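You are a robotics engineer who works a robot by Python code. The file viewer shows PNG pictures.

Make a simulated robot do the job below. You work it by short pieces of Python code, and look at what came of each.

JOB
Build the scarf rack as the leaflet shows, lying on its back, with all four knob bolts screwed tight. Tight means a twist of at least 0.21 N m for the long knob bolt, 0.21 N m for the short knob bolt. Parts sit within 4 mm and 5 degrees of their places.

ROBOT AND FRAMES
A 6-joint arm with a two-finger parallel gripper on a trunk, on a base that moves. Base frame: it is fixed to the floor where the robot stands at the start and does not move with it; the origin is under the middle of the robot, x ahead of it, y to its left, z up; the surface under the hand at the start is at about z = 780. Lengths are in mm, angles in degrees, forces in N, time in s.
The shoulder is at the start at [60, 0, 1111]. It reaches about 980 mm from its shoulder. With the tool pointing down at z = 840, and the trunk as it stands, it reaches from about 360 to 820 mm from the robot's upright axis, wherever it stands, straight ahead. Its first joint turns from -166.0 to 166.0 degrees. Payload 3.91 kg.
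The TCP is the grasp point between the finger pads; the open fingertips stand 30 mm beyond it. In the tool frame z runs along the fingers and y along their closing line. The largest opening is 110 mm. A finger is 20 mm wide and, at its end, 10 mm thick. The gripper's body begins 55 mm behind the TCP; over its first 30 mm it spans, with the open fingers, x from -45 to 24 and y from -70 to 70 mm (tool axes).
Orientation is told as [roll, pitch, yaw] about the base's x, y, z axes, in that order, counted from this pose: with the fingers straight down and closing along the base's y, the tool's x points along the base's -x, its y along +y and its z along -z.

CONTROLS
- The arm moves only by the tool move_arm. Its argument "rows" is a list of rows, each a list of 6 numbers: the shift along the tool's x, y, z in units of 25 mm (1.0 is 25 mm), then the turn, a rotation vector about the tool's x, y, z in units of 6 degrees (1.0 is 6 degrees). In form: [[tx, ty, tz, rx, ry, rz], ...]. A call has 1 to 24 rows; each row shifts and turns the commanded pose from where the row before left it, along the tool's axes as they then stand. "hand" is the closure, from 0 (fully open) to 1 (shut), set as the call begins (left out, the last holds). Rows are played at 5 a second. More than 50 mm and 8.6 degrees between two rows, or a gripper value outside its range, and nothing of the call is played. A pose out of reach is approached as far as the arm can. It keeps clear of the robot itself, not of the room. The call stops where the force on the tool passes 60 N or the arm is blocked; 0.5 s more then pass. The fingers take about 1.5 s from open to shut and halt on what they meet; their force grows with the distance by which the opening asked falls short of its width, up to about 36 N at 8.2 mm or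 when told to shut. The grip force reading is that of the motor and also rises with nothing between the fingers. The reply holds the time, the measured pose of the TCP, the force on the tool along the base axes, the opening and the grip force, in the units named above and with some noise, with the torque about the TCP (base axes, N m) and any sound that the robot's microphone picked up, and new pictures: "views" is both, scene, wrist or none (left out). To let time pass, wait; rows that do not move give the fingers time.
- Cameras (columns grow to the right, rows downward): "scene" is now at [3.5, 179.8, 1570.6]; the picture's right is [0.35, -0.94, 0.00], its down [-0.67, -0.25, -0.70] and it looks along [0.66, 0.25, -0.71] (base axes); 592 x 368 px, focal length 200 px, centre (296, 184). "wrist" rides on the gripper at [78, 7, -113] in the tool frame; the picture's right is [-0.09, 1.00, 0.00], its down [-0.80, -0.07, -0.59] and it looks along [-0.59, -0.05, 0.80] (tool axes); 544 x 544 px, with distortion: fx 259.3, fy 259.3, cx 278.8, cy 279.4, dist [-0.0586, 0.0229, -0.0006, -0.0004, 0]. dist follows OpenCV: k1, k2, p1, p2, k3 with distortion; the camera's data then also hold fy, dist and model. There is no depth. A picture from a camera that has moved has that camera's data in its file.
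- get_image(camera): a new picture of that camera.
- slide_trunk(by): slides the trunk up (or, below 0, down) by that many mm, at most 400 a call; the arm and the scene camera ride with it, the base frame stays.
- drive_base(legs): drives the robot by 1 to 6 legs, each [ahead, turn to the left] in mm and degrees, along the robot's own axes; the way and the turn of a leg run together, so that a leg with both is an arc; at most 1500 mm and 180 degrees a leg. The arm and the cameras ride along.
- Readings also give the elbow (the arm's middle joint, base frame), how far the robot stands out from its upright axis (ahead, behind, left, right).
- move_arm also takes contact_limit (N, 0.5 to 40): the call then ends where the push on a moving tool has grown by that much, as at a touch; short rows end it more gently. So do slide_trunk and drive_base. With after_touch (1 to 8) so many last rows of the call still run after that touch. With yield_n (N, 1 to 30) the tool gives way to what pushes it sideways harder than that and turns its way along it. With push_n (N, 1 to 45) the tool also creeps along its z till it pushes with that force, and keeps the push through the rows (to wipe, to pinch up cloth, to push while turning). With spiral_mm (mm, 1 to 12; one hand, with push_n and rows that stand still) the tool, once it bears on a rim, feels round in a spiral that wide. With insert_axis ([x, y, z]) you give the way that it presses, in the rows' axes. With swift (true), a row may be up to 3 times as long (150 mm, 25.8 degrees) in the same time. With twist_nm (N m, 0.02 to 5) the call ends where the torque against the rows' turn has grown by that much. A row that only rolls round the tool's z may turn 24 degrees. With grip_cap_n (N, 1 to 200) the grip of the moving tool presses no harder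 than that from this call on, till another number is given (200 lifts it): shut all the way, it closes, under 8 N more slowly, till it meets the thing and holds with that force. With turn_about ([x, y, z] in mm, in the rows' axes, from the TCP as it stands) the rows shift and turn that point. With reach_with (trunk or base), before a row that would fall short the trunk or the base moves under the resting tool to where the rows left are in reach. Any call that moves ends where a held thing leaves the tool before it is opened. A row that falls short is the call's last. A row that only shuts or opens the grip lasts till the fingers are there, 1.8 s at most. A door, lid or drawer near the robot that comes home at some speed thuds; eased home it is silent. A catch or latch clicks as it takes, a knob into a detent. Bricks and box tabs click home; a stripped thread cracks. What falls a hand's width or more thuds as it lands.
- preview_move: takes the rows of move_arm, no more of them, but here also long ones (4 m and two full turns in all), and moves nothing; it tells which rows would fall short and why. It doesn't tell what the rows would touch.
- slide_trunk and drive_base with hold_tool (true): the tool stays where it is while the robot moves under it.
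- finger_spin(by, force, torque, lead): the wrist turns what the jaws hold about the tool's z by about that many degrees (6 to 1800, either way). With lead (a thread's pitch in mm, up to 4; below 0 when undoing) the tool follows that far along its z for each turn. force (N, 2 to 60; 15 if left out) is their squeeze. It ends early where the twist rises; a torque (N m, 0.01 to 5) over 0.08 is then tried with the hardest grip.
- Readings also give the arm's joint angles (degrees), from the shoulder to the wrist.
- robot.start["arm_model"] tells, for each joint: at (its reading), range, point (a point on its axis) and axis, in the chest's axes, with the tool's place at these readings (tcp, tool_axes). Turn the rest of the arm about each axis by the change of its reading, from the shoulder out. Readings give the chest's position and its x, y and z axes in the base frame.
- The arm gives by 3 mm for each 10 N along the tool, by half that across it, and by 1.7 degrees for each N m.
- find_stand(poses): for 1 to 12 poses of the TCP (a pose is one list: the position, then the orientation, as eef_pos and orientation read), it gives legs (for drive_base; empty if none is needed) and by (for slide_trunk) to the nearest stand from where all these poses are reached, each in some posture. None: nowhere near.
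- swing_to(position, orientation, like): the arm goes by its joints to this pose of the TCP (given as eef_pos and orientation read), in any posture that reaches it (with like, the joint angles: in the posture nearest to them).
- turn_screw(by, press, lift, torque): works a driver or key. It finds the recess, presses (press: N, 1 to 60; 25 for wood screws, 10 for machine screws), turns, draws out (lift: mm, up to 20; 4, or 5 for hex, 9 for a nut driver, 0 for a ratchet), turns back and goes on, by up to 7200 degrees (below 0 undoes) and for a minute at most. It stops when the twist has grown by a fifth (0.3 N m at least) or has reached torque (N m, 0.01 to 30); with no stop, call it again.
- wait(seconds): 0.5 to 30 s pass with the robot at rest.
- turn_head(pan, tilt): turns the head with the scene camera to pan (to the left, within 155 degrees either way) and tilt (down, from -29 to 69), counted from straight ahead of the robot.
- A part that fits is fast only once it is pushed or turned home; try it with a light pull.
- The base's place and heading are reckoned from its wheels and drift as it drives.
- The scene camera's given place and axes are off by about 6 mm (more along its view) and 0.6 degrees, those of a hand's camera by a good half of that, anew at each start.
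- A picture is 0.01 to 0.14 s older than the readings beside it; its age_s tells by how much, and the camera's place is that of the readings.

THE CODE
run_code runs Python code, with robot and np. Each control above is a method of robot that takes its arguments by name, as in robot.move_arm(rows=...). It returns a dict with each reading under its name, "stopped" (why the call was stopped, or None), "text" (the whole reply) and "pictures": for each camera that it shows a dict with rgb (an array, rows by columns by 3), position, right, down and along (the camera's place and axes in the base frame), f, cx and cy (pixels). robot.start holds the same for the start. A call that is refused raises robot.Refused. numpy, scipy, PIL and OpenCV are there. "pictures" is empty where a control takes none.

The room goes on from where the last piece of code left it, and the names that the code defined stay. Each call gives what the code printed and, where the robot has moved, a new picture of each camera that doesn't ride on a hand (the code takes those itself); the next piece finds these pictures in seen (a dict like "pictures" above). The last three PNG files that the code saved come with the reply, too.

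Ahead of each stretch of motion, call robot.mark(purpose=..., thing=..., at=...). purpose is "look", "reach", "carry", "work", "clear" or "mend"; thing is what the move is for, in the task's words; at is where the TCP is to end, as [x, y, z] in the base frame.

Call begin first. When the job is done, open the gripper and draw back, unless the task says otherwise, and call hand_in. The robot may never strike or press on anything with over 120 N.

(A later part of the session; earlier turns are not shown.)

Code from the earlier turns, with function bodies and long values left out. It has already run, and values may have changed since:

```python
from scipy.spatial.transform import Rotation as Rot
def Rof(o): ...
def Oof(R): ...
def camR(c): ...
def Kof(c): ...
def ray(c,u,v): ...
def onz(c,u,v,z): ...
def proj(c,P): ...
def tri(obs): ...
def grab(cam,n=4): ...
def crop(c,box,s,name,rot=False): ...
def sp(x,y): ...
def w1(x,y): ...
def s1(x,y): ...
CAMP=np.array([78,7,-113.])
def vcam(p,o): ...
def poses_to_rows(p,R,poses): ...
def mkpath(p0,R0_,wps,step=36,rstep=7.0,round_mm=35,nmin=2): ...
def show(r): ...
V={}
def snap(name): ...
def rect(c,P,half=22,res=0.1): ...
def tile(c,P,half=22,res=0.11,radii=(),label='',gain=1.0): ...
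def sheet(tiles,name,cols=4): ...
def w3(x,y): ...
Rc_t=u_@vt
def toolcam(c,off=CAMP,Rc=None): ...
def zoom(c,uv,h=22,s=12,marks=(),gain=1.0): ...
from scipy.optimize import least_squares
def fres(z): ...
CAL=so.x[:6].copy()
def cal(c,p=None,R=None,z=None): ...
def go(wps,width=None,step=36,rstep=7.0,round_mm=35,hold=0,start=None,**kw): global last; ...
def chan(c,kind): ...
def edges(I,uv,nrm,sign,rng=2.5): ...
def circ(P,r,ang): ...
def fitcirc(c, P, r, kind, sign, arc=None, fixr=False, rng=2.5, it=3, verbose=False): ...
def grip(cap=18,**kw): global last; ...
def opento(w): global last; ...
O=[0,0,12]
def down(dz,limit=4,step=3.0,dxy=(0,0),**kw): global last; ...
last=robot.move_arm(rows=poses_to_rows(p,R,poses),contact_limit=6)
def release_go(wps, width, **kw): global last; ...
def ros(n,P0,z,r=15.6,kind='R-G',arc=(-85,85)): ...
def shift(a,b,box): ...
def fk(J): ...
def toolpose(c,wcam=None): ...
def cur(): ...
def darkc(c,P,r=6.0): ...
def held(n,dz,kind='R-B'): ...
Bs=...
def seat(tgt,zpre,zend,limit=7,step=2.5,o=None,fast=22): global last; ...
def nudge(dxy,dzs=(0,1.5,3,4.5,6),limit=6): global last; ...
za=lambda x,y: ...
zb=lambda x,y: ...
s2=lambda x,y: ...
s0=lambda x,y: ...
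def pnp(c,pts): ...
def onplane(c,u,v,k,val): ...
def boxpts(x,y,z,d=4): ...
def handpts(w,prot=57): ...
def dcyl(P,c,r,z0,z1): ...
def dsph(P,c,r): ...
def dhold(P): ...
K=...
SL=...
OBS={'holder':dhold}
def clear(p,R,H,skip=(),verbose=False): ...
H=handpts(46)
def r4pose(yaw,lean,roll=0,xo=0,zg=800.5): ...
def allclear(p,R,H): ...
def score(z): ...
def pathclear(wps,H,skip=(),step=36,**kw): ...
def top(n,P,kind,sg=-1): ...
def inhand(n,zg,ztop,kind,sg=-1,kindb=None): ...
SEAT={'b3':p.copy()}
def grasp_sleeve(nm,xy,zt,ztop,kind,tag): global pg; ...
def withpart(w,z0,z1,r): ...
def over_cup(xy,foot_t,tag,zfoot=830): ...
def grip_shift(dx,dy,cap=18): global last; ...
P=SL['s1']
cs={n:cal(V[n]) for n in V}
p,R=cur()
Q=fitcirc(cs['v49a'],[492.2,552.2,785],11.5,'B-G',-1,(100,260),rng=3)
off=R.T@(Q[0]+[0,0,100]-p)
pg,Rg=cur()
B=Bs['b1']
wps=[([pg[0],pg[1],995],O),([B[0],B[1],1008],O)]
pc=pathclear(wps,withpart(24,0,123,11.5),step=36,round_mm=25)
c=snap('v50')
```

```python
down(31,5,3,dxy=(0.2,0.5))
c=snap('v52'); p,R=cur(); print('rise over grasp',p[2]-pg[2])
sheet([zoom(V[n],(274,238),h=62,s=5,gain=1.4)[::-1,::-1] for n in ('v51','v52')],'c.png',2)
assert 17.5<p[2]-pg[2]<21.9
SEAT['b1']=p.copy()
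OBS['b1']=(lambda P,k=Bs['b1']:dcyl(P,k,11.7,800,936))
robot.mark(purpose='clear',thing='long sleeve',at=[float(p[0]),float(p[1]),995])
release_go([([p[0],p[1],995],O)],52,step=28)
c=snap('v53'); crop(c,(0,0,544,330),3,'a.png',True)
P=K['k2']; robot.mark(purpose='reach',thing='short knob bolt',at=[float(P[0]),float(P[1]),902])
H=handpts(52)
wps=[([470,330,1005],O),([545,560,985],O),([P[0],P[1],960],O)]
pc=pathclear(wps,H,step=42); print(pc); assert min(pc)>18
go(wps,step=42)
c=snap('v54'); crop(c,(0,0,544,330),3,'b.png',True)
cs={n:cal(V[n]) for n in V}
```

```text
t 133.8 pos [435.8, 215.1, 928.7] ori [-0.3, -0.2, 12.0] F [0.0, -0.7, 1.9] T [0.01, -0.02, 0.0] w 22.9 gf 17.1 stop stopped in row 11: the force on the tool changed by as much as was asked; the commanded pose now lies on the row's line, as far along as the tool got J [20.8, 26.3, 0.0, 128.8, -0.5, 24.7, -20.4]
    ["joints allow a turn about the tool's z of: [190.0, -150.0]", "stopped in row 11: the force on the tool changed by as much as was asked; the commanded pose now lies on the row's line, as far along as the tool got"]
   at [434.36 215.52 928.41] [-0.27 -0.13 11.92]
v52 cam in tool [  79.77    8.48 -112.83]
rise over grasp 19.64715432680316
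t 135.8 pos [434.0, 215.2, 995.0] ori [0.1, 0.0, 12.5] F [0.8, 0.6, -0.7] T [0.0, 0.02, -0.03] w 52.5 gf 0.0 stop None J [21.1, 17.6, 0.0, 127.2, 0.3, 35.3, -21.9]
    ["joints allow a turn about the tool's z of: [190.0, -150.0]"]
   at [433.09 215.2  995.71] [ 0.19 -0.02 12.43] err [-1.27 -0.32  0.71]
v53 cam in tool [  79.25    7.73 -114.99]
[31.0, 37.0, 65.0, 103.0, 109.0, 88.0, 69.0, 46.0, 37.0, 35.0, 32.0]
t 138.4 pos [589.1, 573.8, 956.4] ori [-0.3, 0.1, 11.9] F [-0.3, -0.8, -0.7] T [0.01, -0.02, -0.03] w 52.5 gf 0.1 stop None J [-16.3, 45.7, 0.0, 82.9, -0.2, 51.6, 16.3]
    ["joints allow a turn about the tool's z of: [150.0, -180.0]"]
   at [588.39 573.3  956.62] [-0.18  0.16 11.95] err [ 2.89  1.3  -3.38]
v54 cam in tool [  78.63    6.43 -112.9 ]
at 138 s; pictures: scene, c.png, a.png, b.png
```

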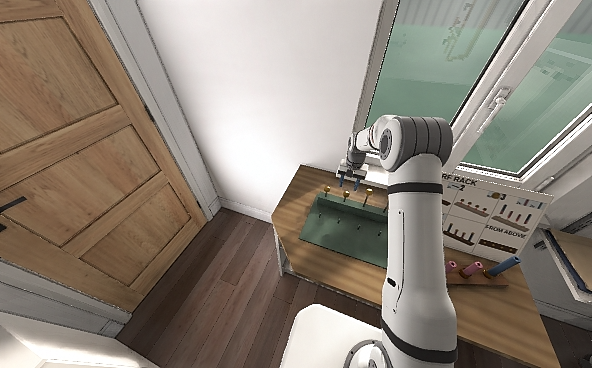

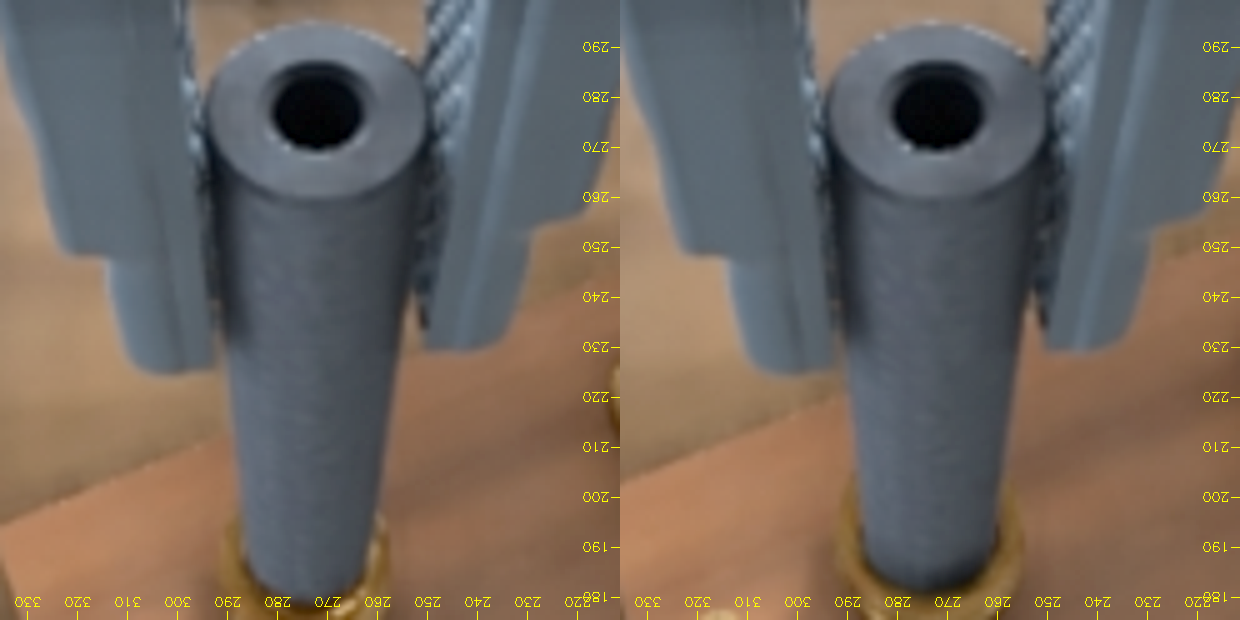

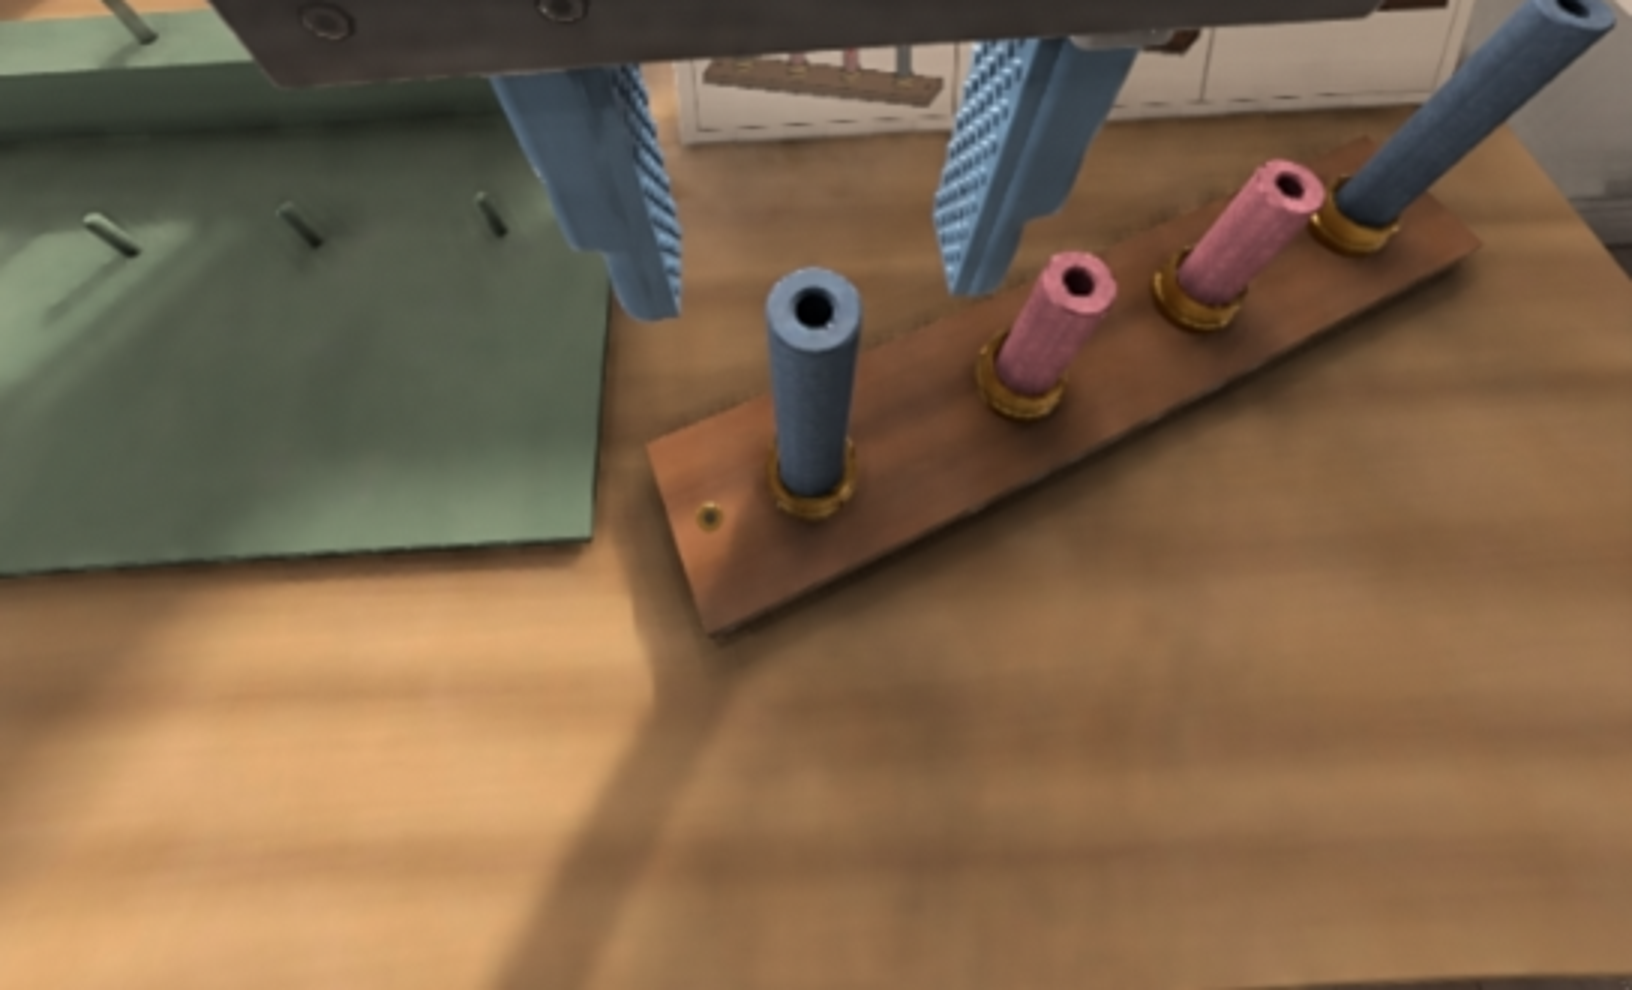

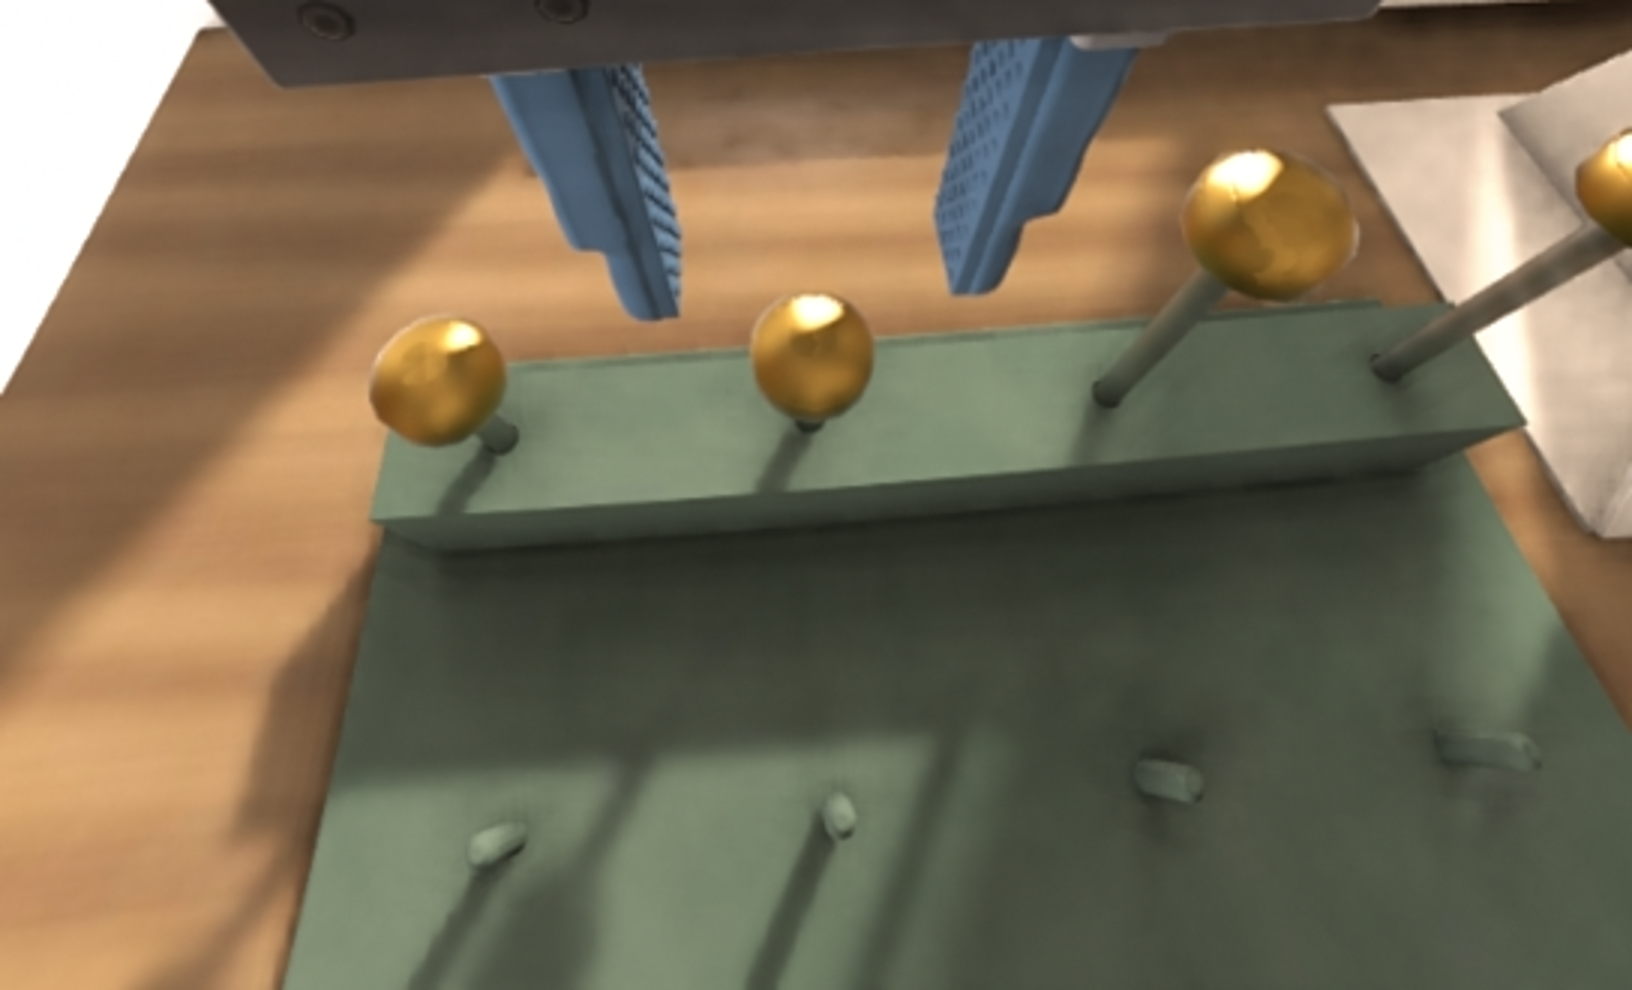

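```python
def fitball(c,P,r=15.5,kind='R-B',sign=-1,rng=4,arcs=None):
    I=chan(c,kind); d=np.array(P,float)-c['position']; D=np.linalg.norm(d); d/=D; al=np.arcsin(r/D)
    for it in range(3):
        e1=np.array([0,0,1.])-d*d[2]; e1/=np.linalg.norm(e1); e2=np.cross(d,e1)
        ang=np.radians(np.arange(0,360,6.) if arcs is None else np.concatenate([np.arange(a,b+.1,5.) for a,b in arcs]))
        u=np.cos(ang)[:,None]*e1+np.sin(ang)[:,None]*e2
        f=lambda a:proj(c,c['position']+100*(np.cos(a)*d+np.sin(a)*u))
        uv=f(al); n=f(al*1.02)-uv; n/=np.linalg.norm(n,axis=1)[:,None]
        e=edges(I,uv,n,sign,rng if it==0 else 1.8); ok=np.isfinite(e[:,0])&(e[:,2]>0.3*np.median(e[:,2]))
        Rr=np.array([ray(c,*q) for q in e[ok,:2]])
        def g(z): dd=d+z[0]*e1+z[1]*e2; dd/=np.linalg.norm(dd); return (np.arccos(np.clip(Rr@dd,-1,1))-z[2])*D
        so=least_squares(g,[0,0,al],loss='soft_l1',f_scale=0.15); d=d+so.x[0]*e1+so.x[1]*e2; d/=np.linalg.norm(d); al=so.x[2]
    return proj(c,c['position']+100*d)[0],al,np.std(so.fun)
def balltri(nm,views):
    ob=[];als=[]
    for n,xy in views:
        c=cs[n]; P0=c['position']+ray(c,*xy)*np.linalg.norm(K[nm]-c['position'])
        uv,al,sd=fitball(c,P0); ob.append((c,*uv)); als.append((al,sd))
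    P,res=tri(ob); print(nm,P,res,[(round(np.sin(a)*np.linalg.norm(P-o[0]['position']),2),round(s,2)) for (a,s),o in zip(als,ob)]); return P,ob
P2,ob=balltri('k2',[('v54',w3(812,357)),('v48',w3(783,105)),('v22',w1(74,612))])
P1,ob1=balltri('k1',[('v54',w3(438,380)),('v42',w3(248,146))])
for z in (885,887,889): print(z,onz(ob[0][0],*ob[0][1:],z),onz(ob1[0][0],*ob1[0][1:],z))
uv,al,sd=fitball(cs['v54'],cs['v54']['position']+ray(cs['v54'],*w3(1270,224))*175); print([onz(cs['v54'],*uv,z) for z in (933,935,937)],al,sd)
for n,xy in (('h1',(503,438)),('h3',(1106,394)),('h4',(1386,367))): print(n,onz(cs['v54'],*w3(*xy),834.8))
print('h2',onz(cs['v48'],*w3(784,187),834.8))
sheet([zoom(V['v54'],w3(812,357),h=30,s=11)[::-1,::-1],zoom(V['v54'],w3(1270,224),h=36,s=9)[::-1,::-1]],'a.png',2)
```

```text
k2 [584.52 571.52 886.89] [array([-0.7,  0.1]), array([0.4, 0.1]), array([ 0. , -0.3])] [(np.float64(14.22), np.float64(0.31)), (np.float64(13.57), np.float64(0.63)), (np.float64(14.06), np.float64(0.42))]
k1 [566.61 660.05 886.01] [array([ 0.1, -0.1]), array([-0.1,  0. ])] [(np.float64(14.34), np.float64(0.31)), (np.float64(13.87), np.float64(0.52))]
885 [585.11 572.05 885.  ] [566.98 660.52 885.  ]
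887 [584.32 572.   887.  ] [566.38 659.5  887.  ]
889 [583.53 571.95 889.  ] [565.78 658.49 889.  ]
[array([606.44, 477.69, 933.  ]), array([605.05, 479.02, 935.  ]), array([603.65, 480.35, 937.  ])] 0.09335563577641434 0.48441419054632223
h1 [567.69 661.16 834.8 ]
h3 [603.59 482.41 834.8 ]
h4 [622.55 391.87 834.8 ]
h2 [586.79 570.97 834.8 ]
at 138 s; pictures: a.png
```

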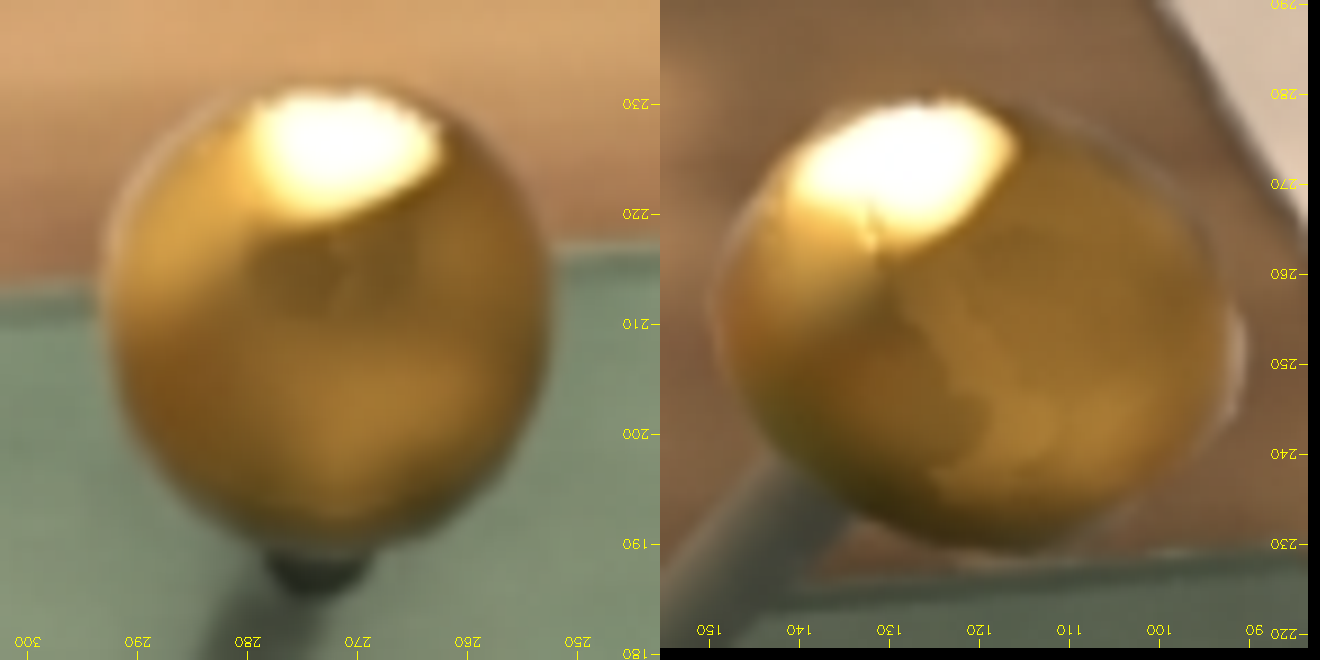

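```python
K['k2']=np.array([584.6,572,886.5]); K['k1']=np.array([566.8,660.2,886.5])
def ball_in_tool(n,zc):
    c=cs[n]; p,R=toolpose(V[n]); uv,al,sd=fitball(c,np.array([p[0],p[1],zc]),14.6); P=onz(c,*uv,zc); return R.T@(P-p),round(np.sin(al)*np.linalg.norm(P-c['position']),2),round(sd,2)
robot.mark(purpose='reach',thing='short knob bolt',at=[584.6,572,901.5])
go([([584.6,572,901.5],O)],step=20)
c=snap('v55a'); cs['v55a']=cal(c); o=ball_in_tool('v55a',886.5); print(o); off=o[0]
assert abs(off[1])<4 and abs(off[0])<4
if abs(off[1])>0.9 or abs(off[0])>1.2: grip_shift(off[0]*0.8,off[1]*0.85,24)
else: grip(24)
c=snap('v55b'); cs['v55b']=cal(c); pg,Rg=cur(); print('zg',pg, ball_in_tool('v55b',886.5))
sheet([zoom(V[n],(274,238),h=55,s=6,gain=1.4)[::-1,::-1] for n in ('v55a','v55b')],'a.png',2)
```

```text
t 139.7 pos [584.3, 571.5, 902.6] ori [-0.3, 0.0, 11.9] F [-0.4, -0.6, -0.5] T [-0.02, 0.0, 0.02] w 52.5 gf 0.0 stop None J [-16.2, 49.8, 0.0, 84.8, -0.2, 45.5, 16.3]
    ["joints allow a turn about the tool's z of: [150.0, -180.0]"]
   at [583.99 570.42 902.68] [-0.12  0.08 11.93] err [-0.61 -1.58  1.18]
v55a cam in tool [  78.42    6.02 -113.93]
(array([-0.79,  1.7 , 16.17]), np.float64(14.38), np.float64(0.26))
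t 141.2 pos [585.1, 572.6, 904.1] ori [0.0, -0.2, 11.9] F [-0.4, 0.2, -0.5] T [0.03, 0.01, 0.03] w 29.1 gf 20.9 stop None J [-16.3, 49.8, 0.0, 84.6, -0.1, 45.5, 16.4]
    ['mean force: [-0.14, -0.2, 0.57]', "joints allow a turn about the tool's z of: [150.0, -180.0]"]
v55b cam in tool [  77.54    7.94 -112.97]
zg [584.87 572.32 903.69] (array([ 0.14,  0.53, 17.19]), np.float64(14.45), np.float64(0.37))
at 141 s; pictures: scene, a.png
```

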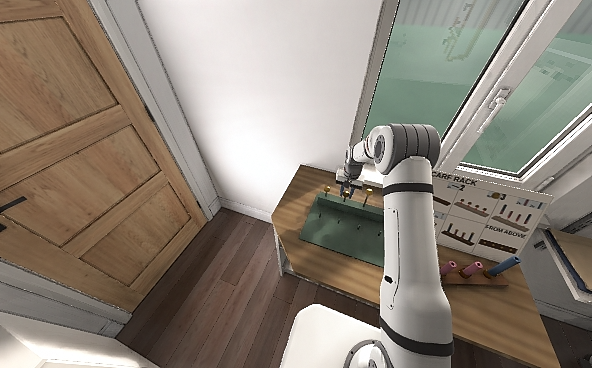

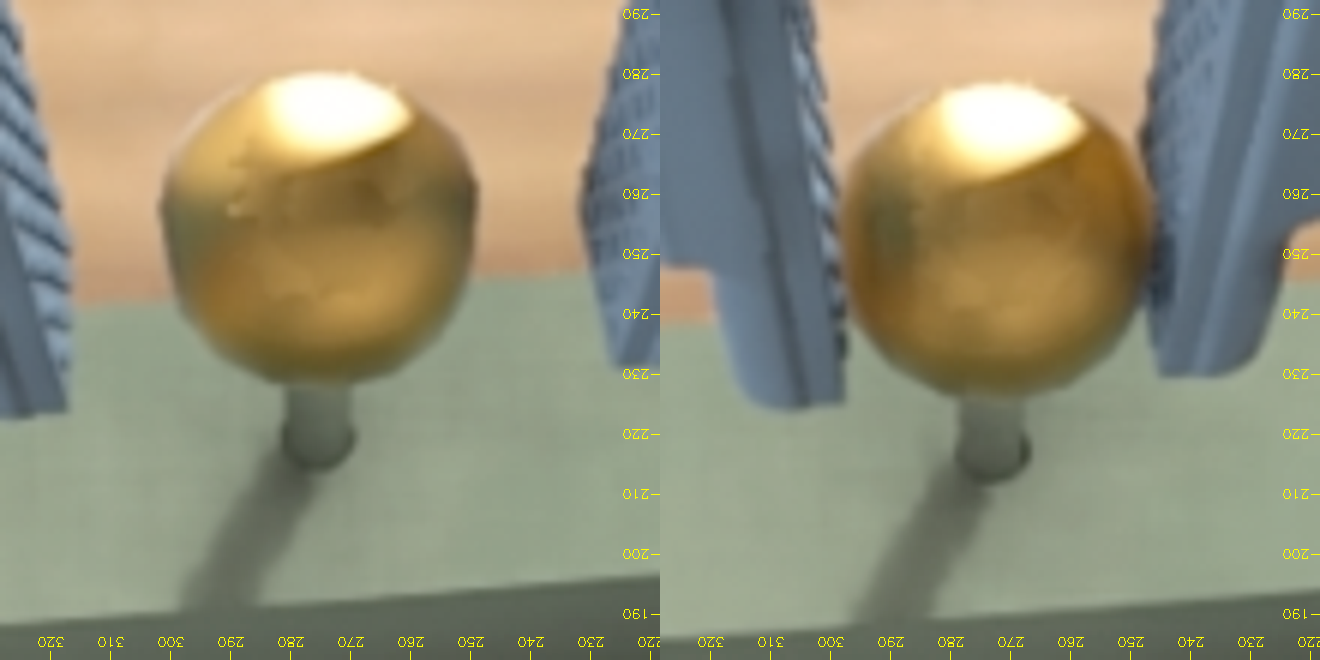

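```python
p,R=toolpose(V['v55b']); print('hole in tool',R.T@(onz(cs['v55b'],273.0,216.8,834.8)-p))
# sleeve tops on the board, from the pictures so far
def holetri(b,z,views):
    ob=[]
    for n in views:
        P=darkc(cs[n],[*Bs[b][:2],z-1.5],7.5); ob.append((cs[n],*proj(cs[n],P)[0]))
    P,res=tri(ob); print(b,P,res); return P
holetri('b3',887,('v35','v38','v41','v44','v47','v50','v53')); holetri('b2',887,('v41','v44','v47','v50','v53')); holetri('b4',935,('v47','v50'))
del OBS['k2']
B=Bs['b3']; robot.mark(purpose='carry',thing='short knob bolt',at=[float(B[0]),float(B[1]),925])
Hb=withpart(30,17,122,4)
wps=[([pg[0],pg[1],985],O),([545,520,1030],O),([532,300,1040],O),([B[0],B[1],1035],O)]
pc=pathclear(wps,Hb,step=34,round_mm=22,skip=('holder',)); print(pc); assert min(pc)>18
go(wps,step=34,round_mm=22)
c=snap('v56'); cs['v56']=cal(c); crop(c,(0,0,544,330),3,'b.png',True)
sheet([zoom(V['v56'],(274,228),h=60,s=8,gain=1.4)[::-1,::-1]],'a.png',1)
S6=grab('scene',10)
```

```text
hole in tool [-0.15 -0.52 68.89]
b3 [525.79  59.25 886.94] [array([-0. , -0.3]), array([-0.4, -0.4]), array([-0.4, -0. ]), array([-0.4,  0.5]), array([ 0.6, -0.3]), array([0.2, 0.5]), array([ 0.4, -0.2])]
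b2 [479.43 135.42 886.3 ] [array([-0.5, -0.2]), array([-0.6,  0.3]), array([ 0.8, -0.6]), array([0.1, 0.5]), array([ 0.3, -0.3])]
b4 [572.4  -17.73 937.32] [array([-0.1, -0.3]), array([0.1, 0.2])]
[34.0, 42.0, 47.0, 45.0, 48.0, 42.0, 43.0, 59.0, 64.0, 69.0, 85.0, 107.0, 97.0, 84.0, 75.0, 53.0, 43.0, 41.0, 26.0, 26.0]
t 145.8 pos [523.8, 59.5, 1035.6] ori [0.0, -0.2, 11.9] F [-0.1, -0.6, -0.7] T [-0.04, 0.0, -0.02] w 29.1 gf 20.8 stop None J [36.1, 28.3, 0.0, 101.1, 0.0, 50.5, -36.2]
    ["joints allow a turn about the tool's z of: [200.0, -130.0]"]
   at [ 523.23   59.81 1034.99] [-0.06 -0.11 11.95] err [-2.97  0.51 -0.01]
v56 cam in tool [  79.07    7.96 -112.48]
at 146 s; pictures: scene, b.png, a.png
```

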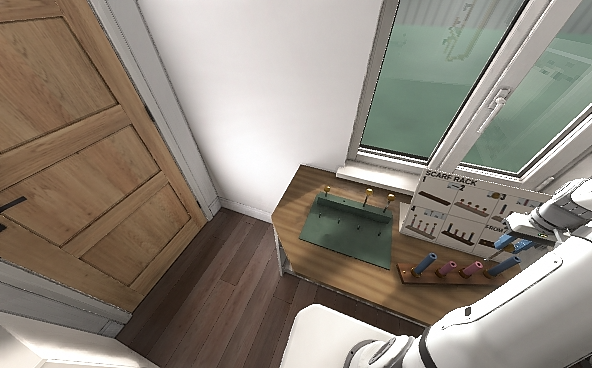

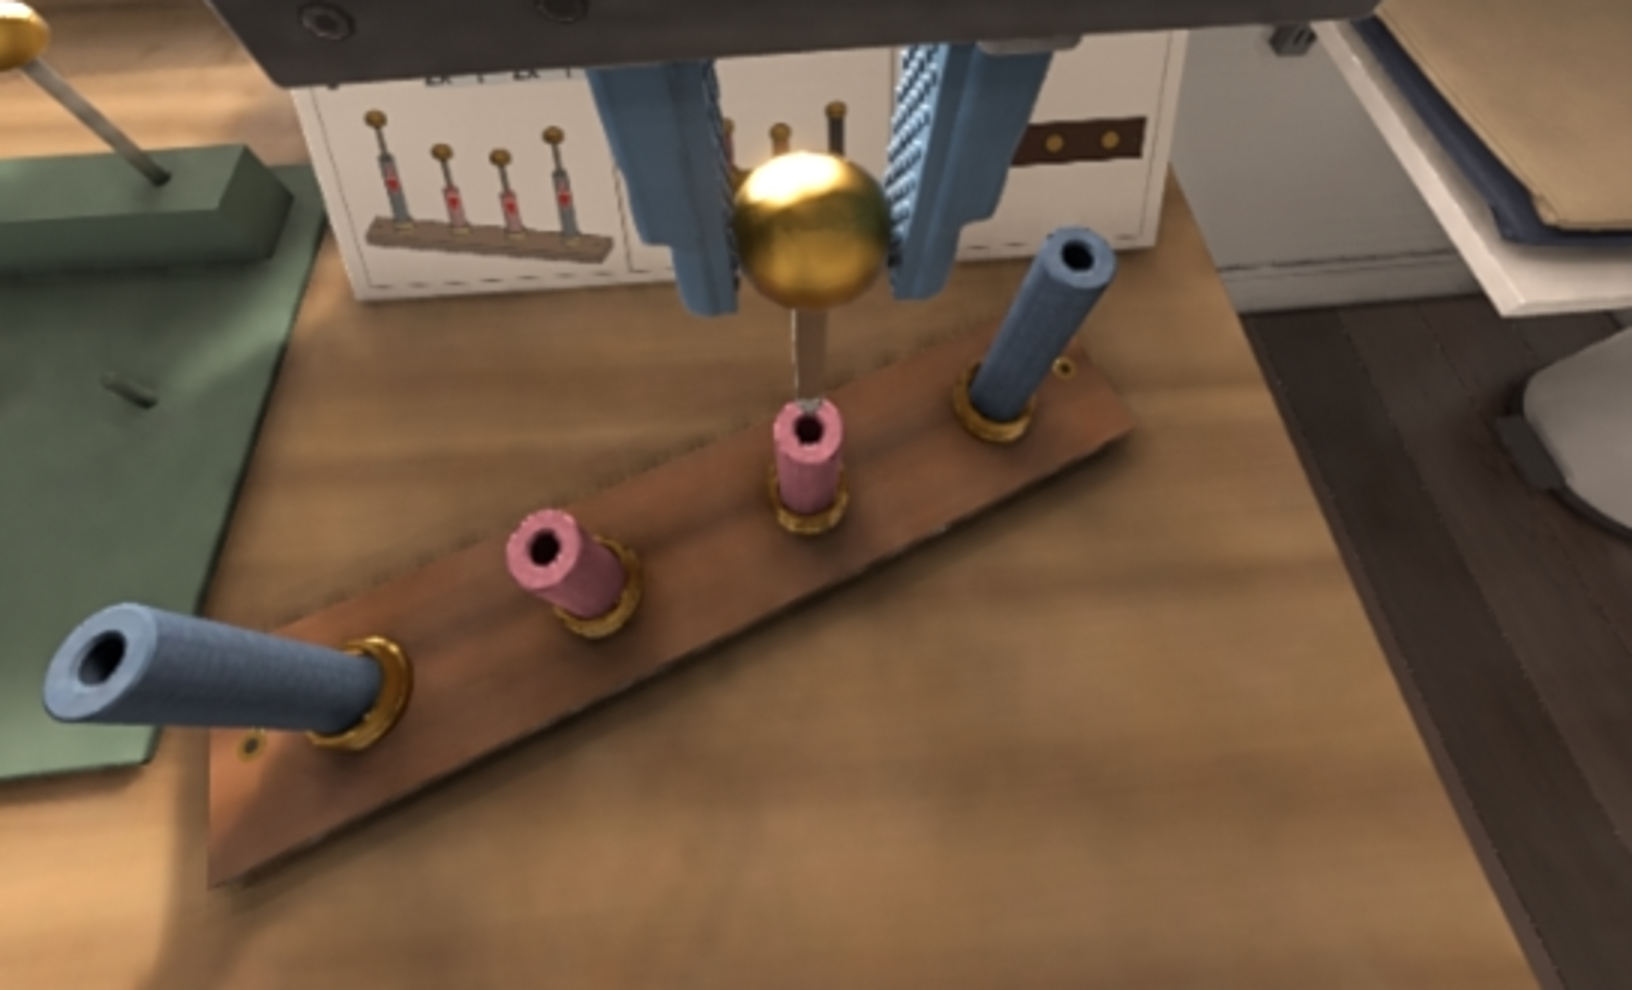

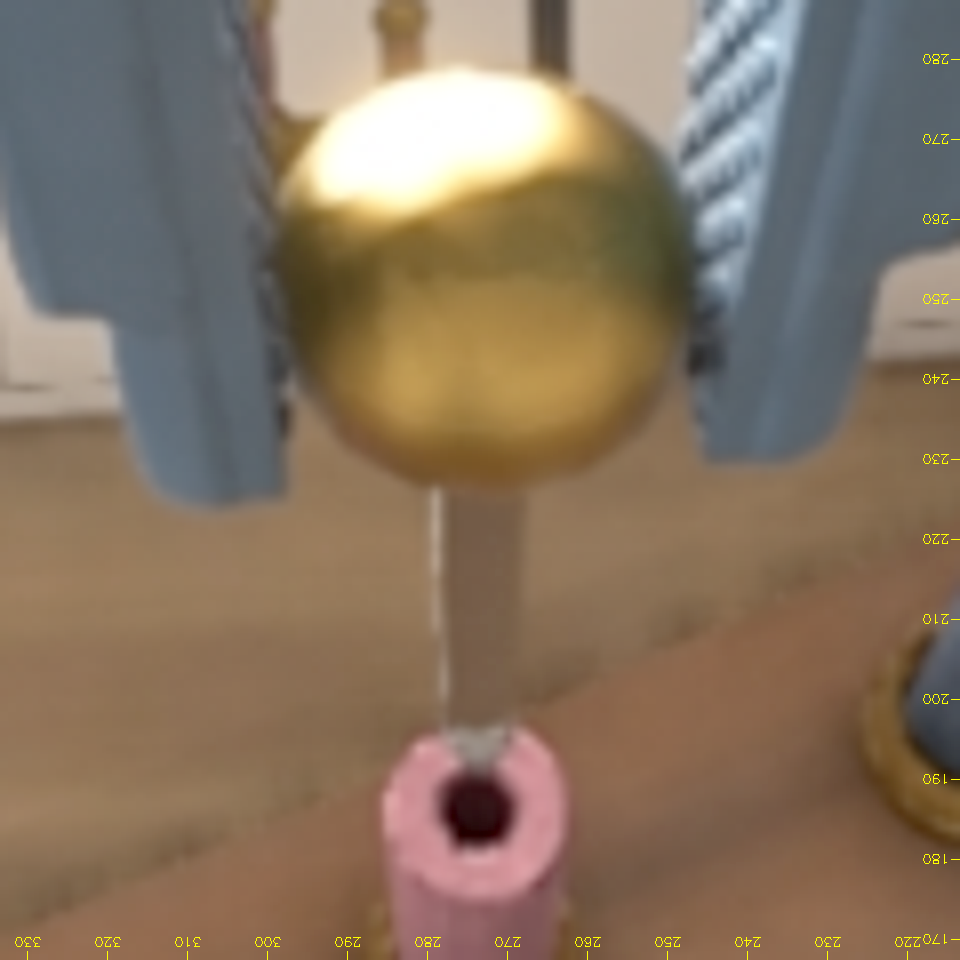

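```python
tc=toolcam(V['v1'],CAMP+CAL[:3],Rot.from_rotvec(np.radians(CAL[3:])).as_matrix()@Rc_t)
for z in (105,110,115,118,120,125): print(z,onplane(tc,273.5,193.6,2,z))
print(ball_in_tool('v56',1035-17.2))
print(darkc(cs['v56'],[525.8,59.3,885.5],5.5), toolpose(V['v56'])[0])
sheet([zoom(V['v56'],(274,196),h=20,s=22,gain=1.2)[::-1,::-1]],'a.png',1)
crop(S6,(470,215,540,285),14,'b.png')
```

```text
105 [  5.18  -0.16 105.  ]
110 [  3.55  -0.39 110.  ]
115 [  1.91  -0.62 115.  ]
118 [  0.93  -0.75 118.  ]
120 [  0.28  -0.85 120.  ]
125 [ -1.35  -1.07 125.  ]
(array([-2.14,  0.27, 17.2 ]), np.float64(14.84), np.float64(0.49))
[525.61  59.05 885.5 ] [ 523.23   59.81 1034.99]
at 146 s; pictures: a.png, b.png
```

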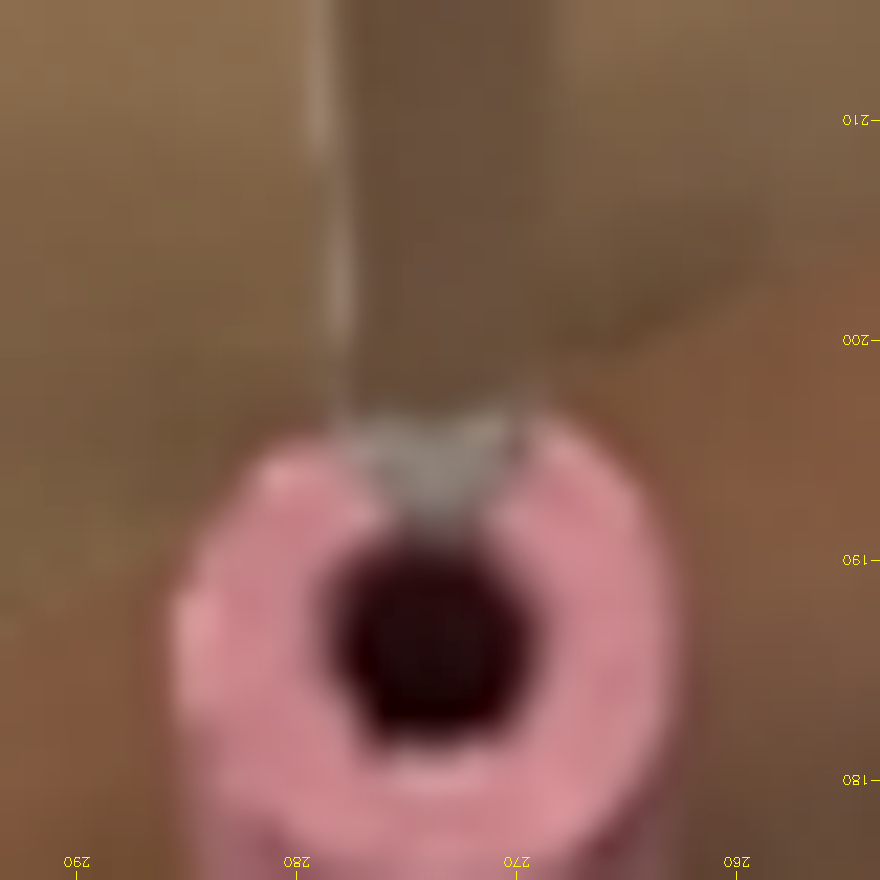

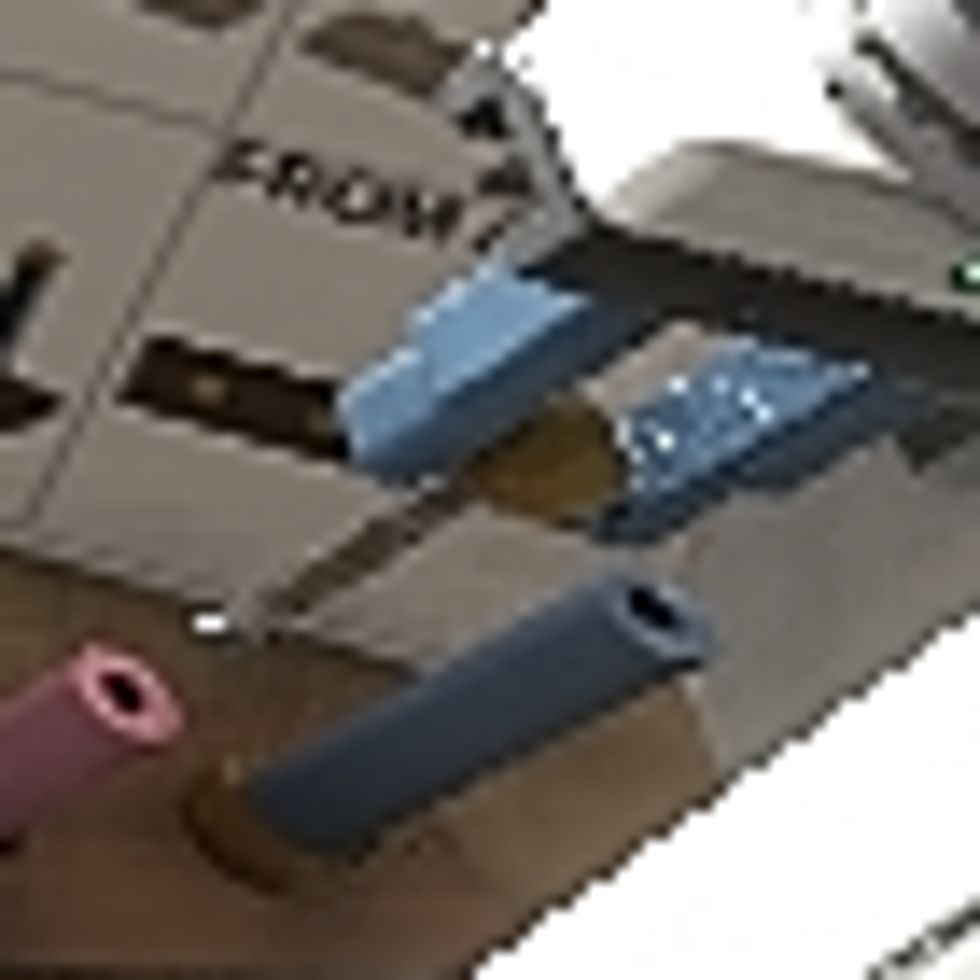

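```python
def over_bore(xy,ztop,tip_t,tag,gap=5,o=None):
    R=Rof(O if o is None else o); t=np.array([xy[0],xy[1],ztop+gap])-R@tip_t
    go([(t,R)],step=14)
    c=snap(tag); cs[tag]=cal(c); p,R=cur(); tip=p+R@tip_t; print('tip',tip)
    sheet([tile(cs[tag],[*tip[:2],ztop],16,0.05,(11.5,4.6),'top',1.2),tile(cs[tag],tip,16,0.05,(3.5,),'tip',1.2)],'a.png',2)
over_bore((525.7,59.1),887,np.array([0.4,-0.8,119]),'v57')
```

```text
t 146.8 pos [526.4, 60.2, 1009.7] ori [0.0, -0.2, 11.9] F [0.9, -0.9, -1.4] T [0.01, 0.0, -0.02] w 29.1 gf 20.3 stop None J [35.9, 30.7, 0.0, 101.6, 0.0, 47.6, -36.0]
    ["joints allow a turn about the tool's z of: [200.0, -130.0]"]
   at [ 526.63   60.22 1009.79] [-0.06 -0.03 11.98] err [ 0.7   0.25 -1.21]
v57 cam in tool [  77.55    6.92 -113.77]
tip [526.48  59.25 890.79]
at 147 s; pictures: scene, a.png
```

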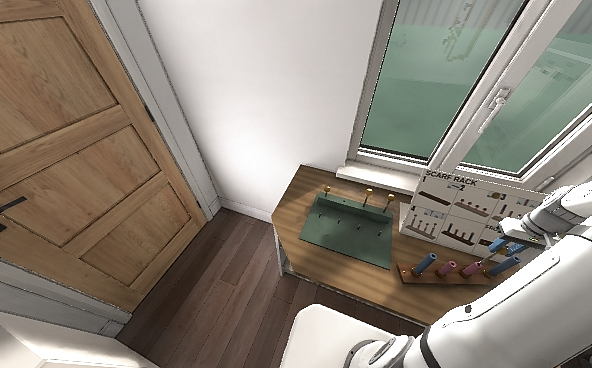

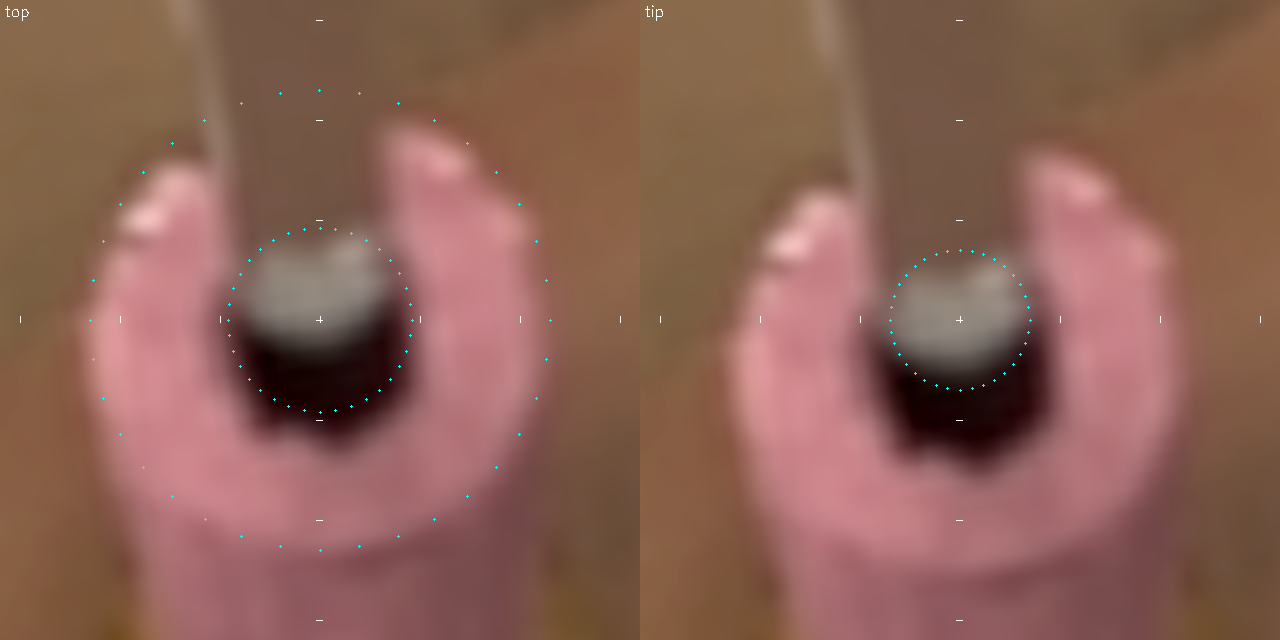

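```python
p,R=cur()
zs=np.concatenate([[1.5,4,7,10],np.linspace(15,72,12),np.linspace(76,95,8)])
poses=[(p+np.array([-1.5,-0.6*min(1,dz/60),-dz]),R) for dz in zs]
last=robot.move_arm(rows=poses_to_rows(p,R,poses),contact_limit=3); show(last); print(cur()[0],Oof(cur()[1]))
c=snap('v58'); cs['v58']=cal(c)
sheet([zoom(V[n],(274,232),h=58,s=6,gain=1.4)[::-1,::-1] for n in ('v57','v58')],'a.png',2)
```

```text
t 152.4 pos [525.9, 60.4, 915.9] ori [0.0, -0.2, 11.9] F [-0.3, -0.8, -1.8] T [-0.03, 0.0, 0.0] w 29.1 gf 20.9 stop stopped in row 24: the force on the tool changed by as much as was asked; the commanded pose now lies on the row's line, as far along as the tool got J [36.0, 39.5, 0.0, 103.9, 0.1, 36.5, -36.2]
    ["joints allow a turn about the tool's z of: [210.0, -130.0]", "stopped in row 24: the force on the tool changed by as much as was asked; the commanded pose now lies on the row's line, as far along as the tool got"]
[525.44  60.17 916.11] [-0.03 -0.12 11.99]
v58 cam in tool [  78.61    6.74 -113.38]
at 152 s; pictures: scene, a.png
```

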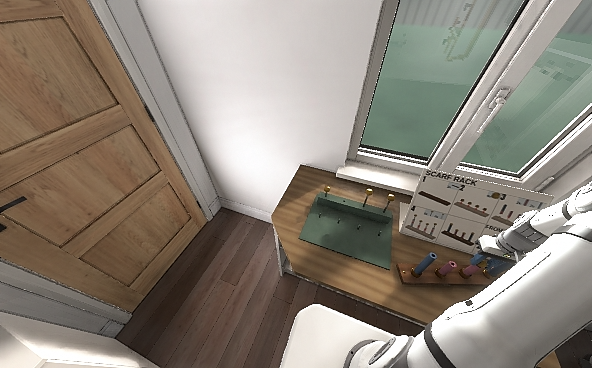

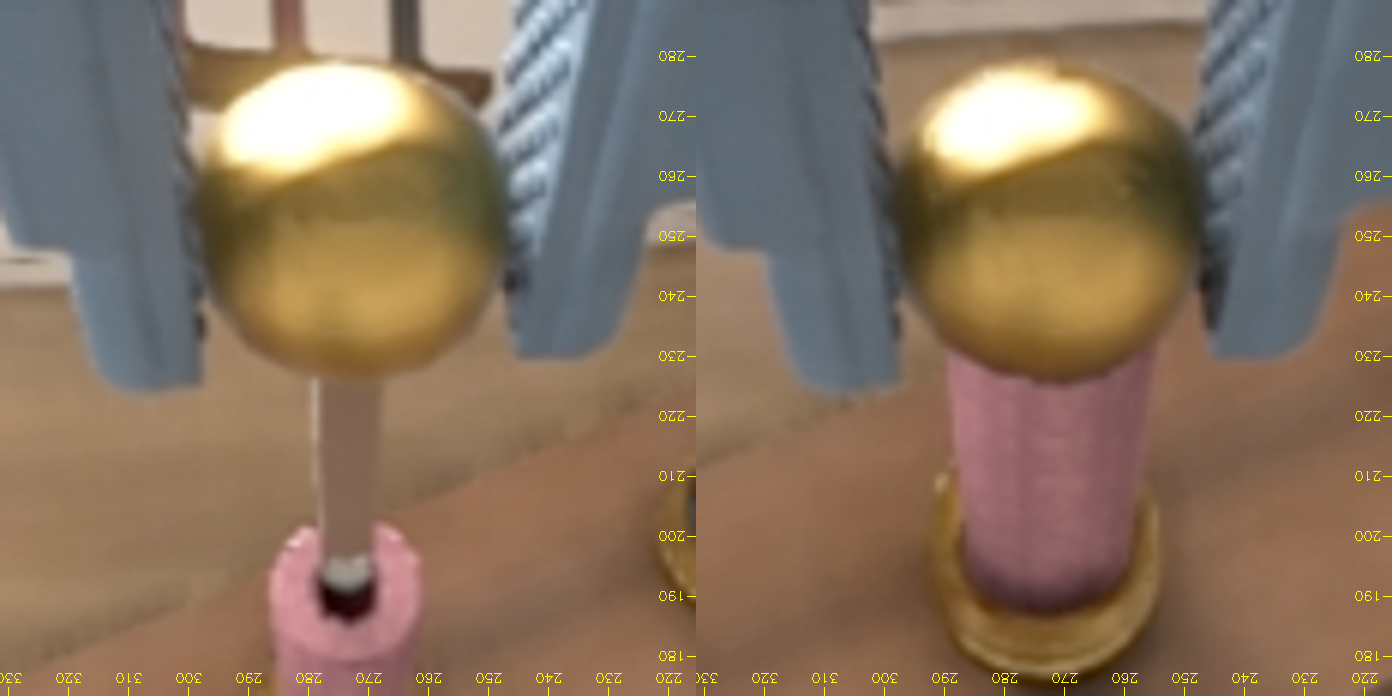

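```python
robot.mark(purpose='work',thing='short knob bolt',at=[525.5,60,913])
last=robot.finger_spin(by=720,force=15,torque=0.3,lead=1.25); print(last['text'])
print(cur()[0],Oof(cur()[1]))
c=snap('v59'); cs['v59']=cal(c); crop(c,(0,0,544,330),3,'b.png',True)
```

```text
clock: 192.2
eef_pos: [525.2, 60.1, 913.7]
orientation: [0.0, 0.2, -168.2]
contact_force: [0.6, 0.5, 0.4]
mean force: [-0.13, -0.06, 0.33]
wrist_torque: [0.01, 0.03, 0.02]
grip_width: 45.3
gripper_force: 0.0
joint angles: [36.0, 39.8, 0.0, 103.8, 0.3, 36.2, 143.8]
elbow: [296.7, 162.2, 1395.2]
trunk travel left (down, up): [-536.0, 74.0]
robot x, y, heading: [-18.9, 268.1, 11.9]
stands out: [596.0, 260.0, 269.0, 373.0]
chest position: [-21.3, 267.2, 1111.1]
chest axes: [[0.9786, 0.2058, -0.0001], [-0.2058, 0.9786, 0.0], [0.0001, 0.0, 1.0]]
head pan, tilt: [20.5, 45.3]
fingers rolled: 720.0
strokes: 5
[526.31  60.51 913.61] [  -0.01    0.24 -168.15]
v59 cam in tool [  80.38    5.88 -112.52]
at 192 s; pictures: scene, b.png
```

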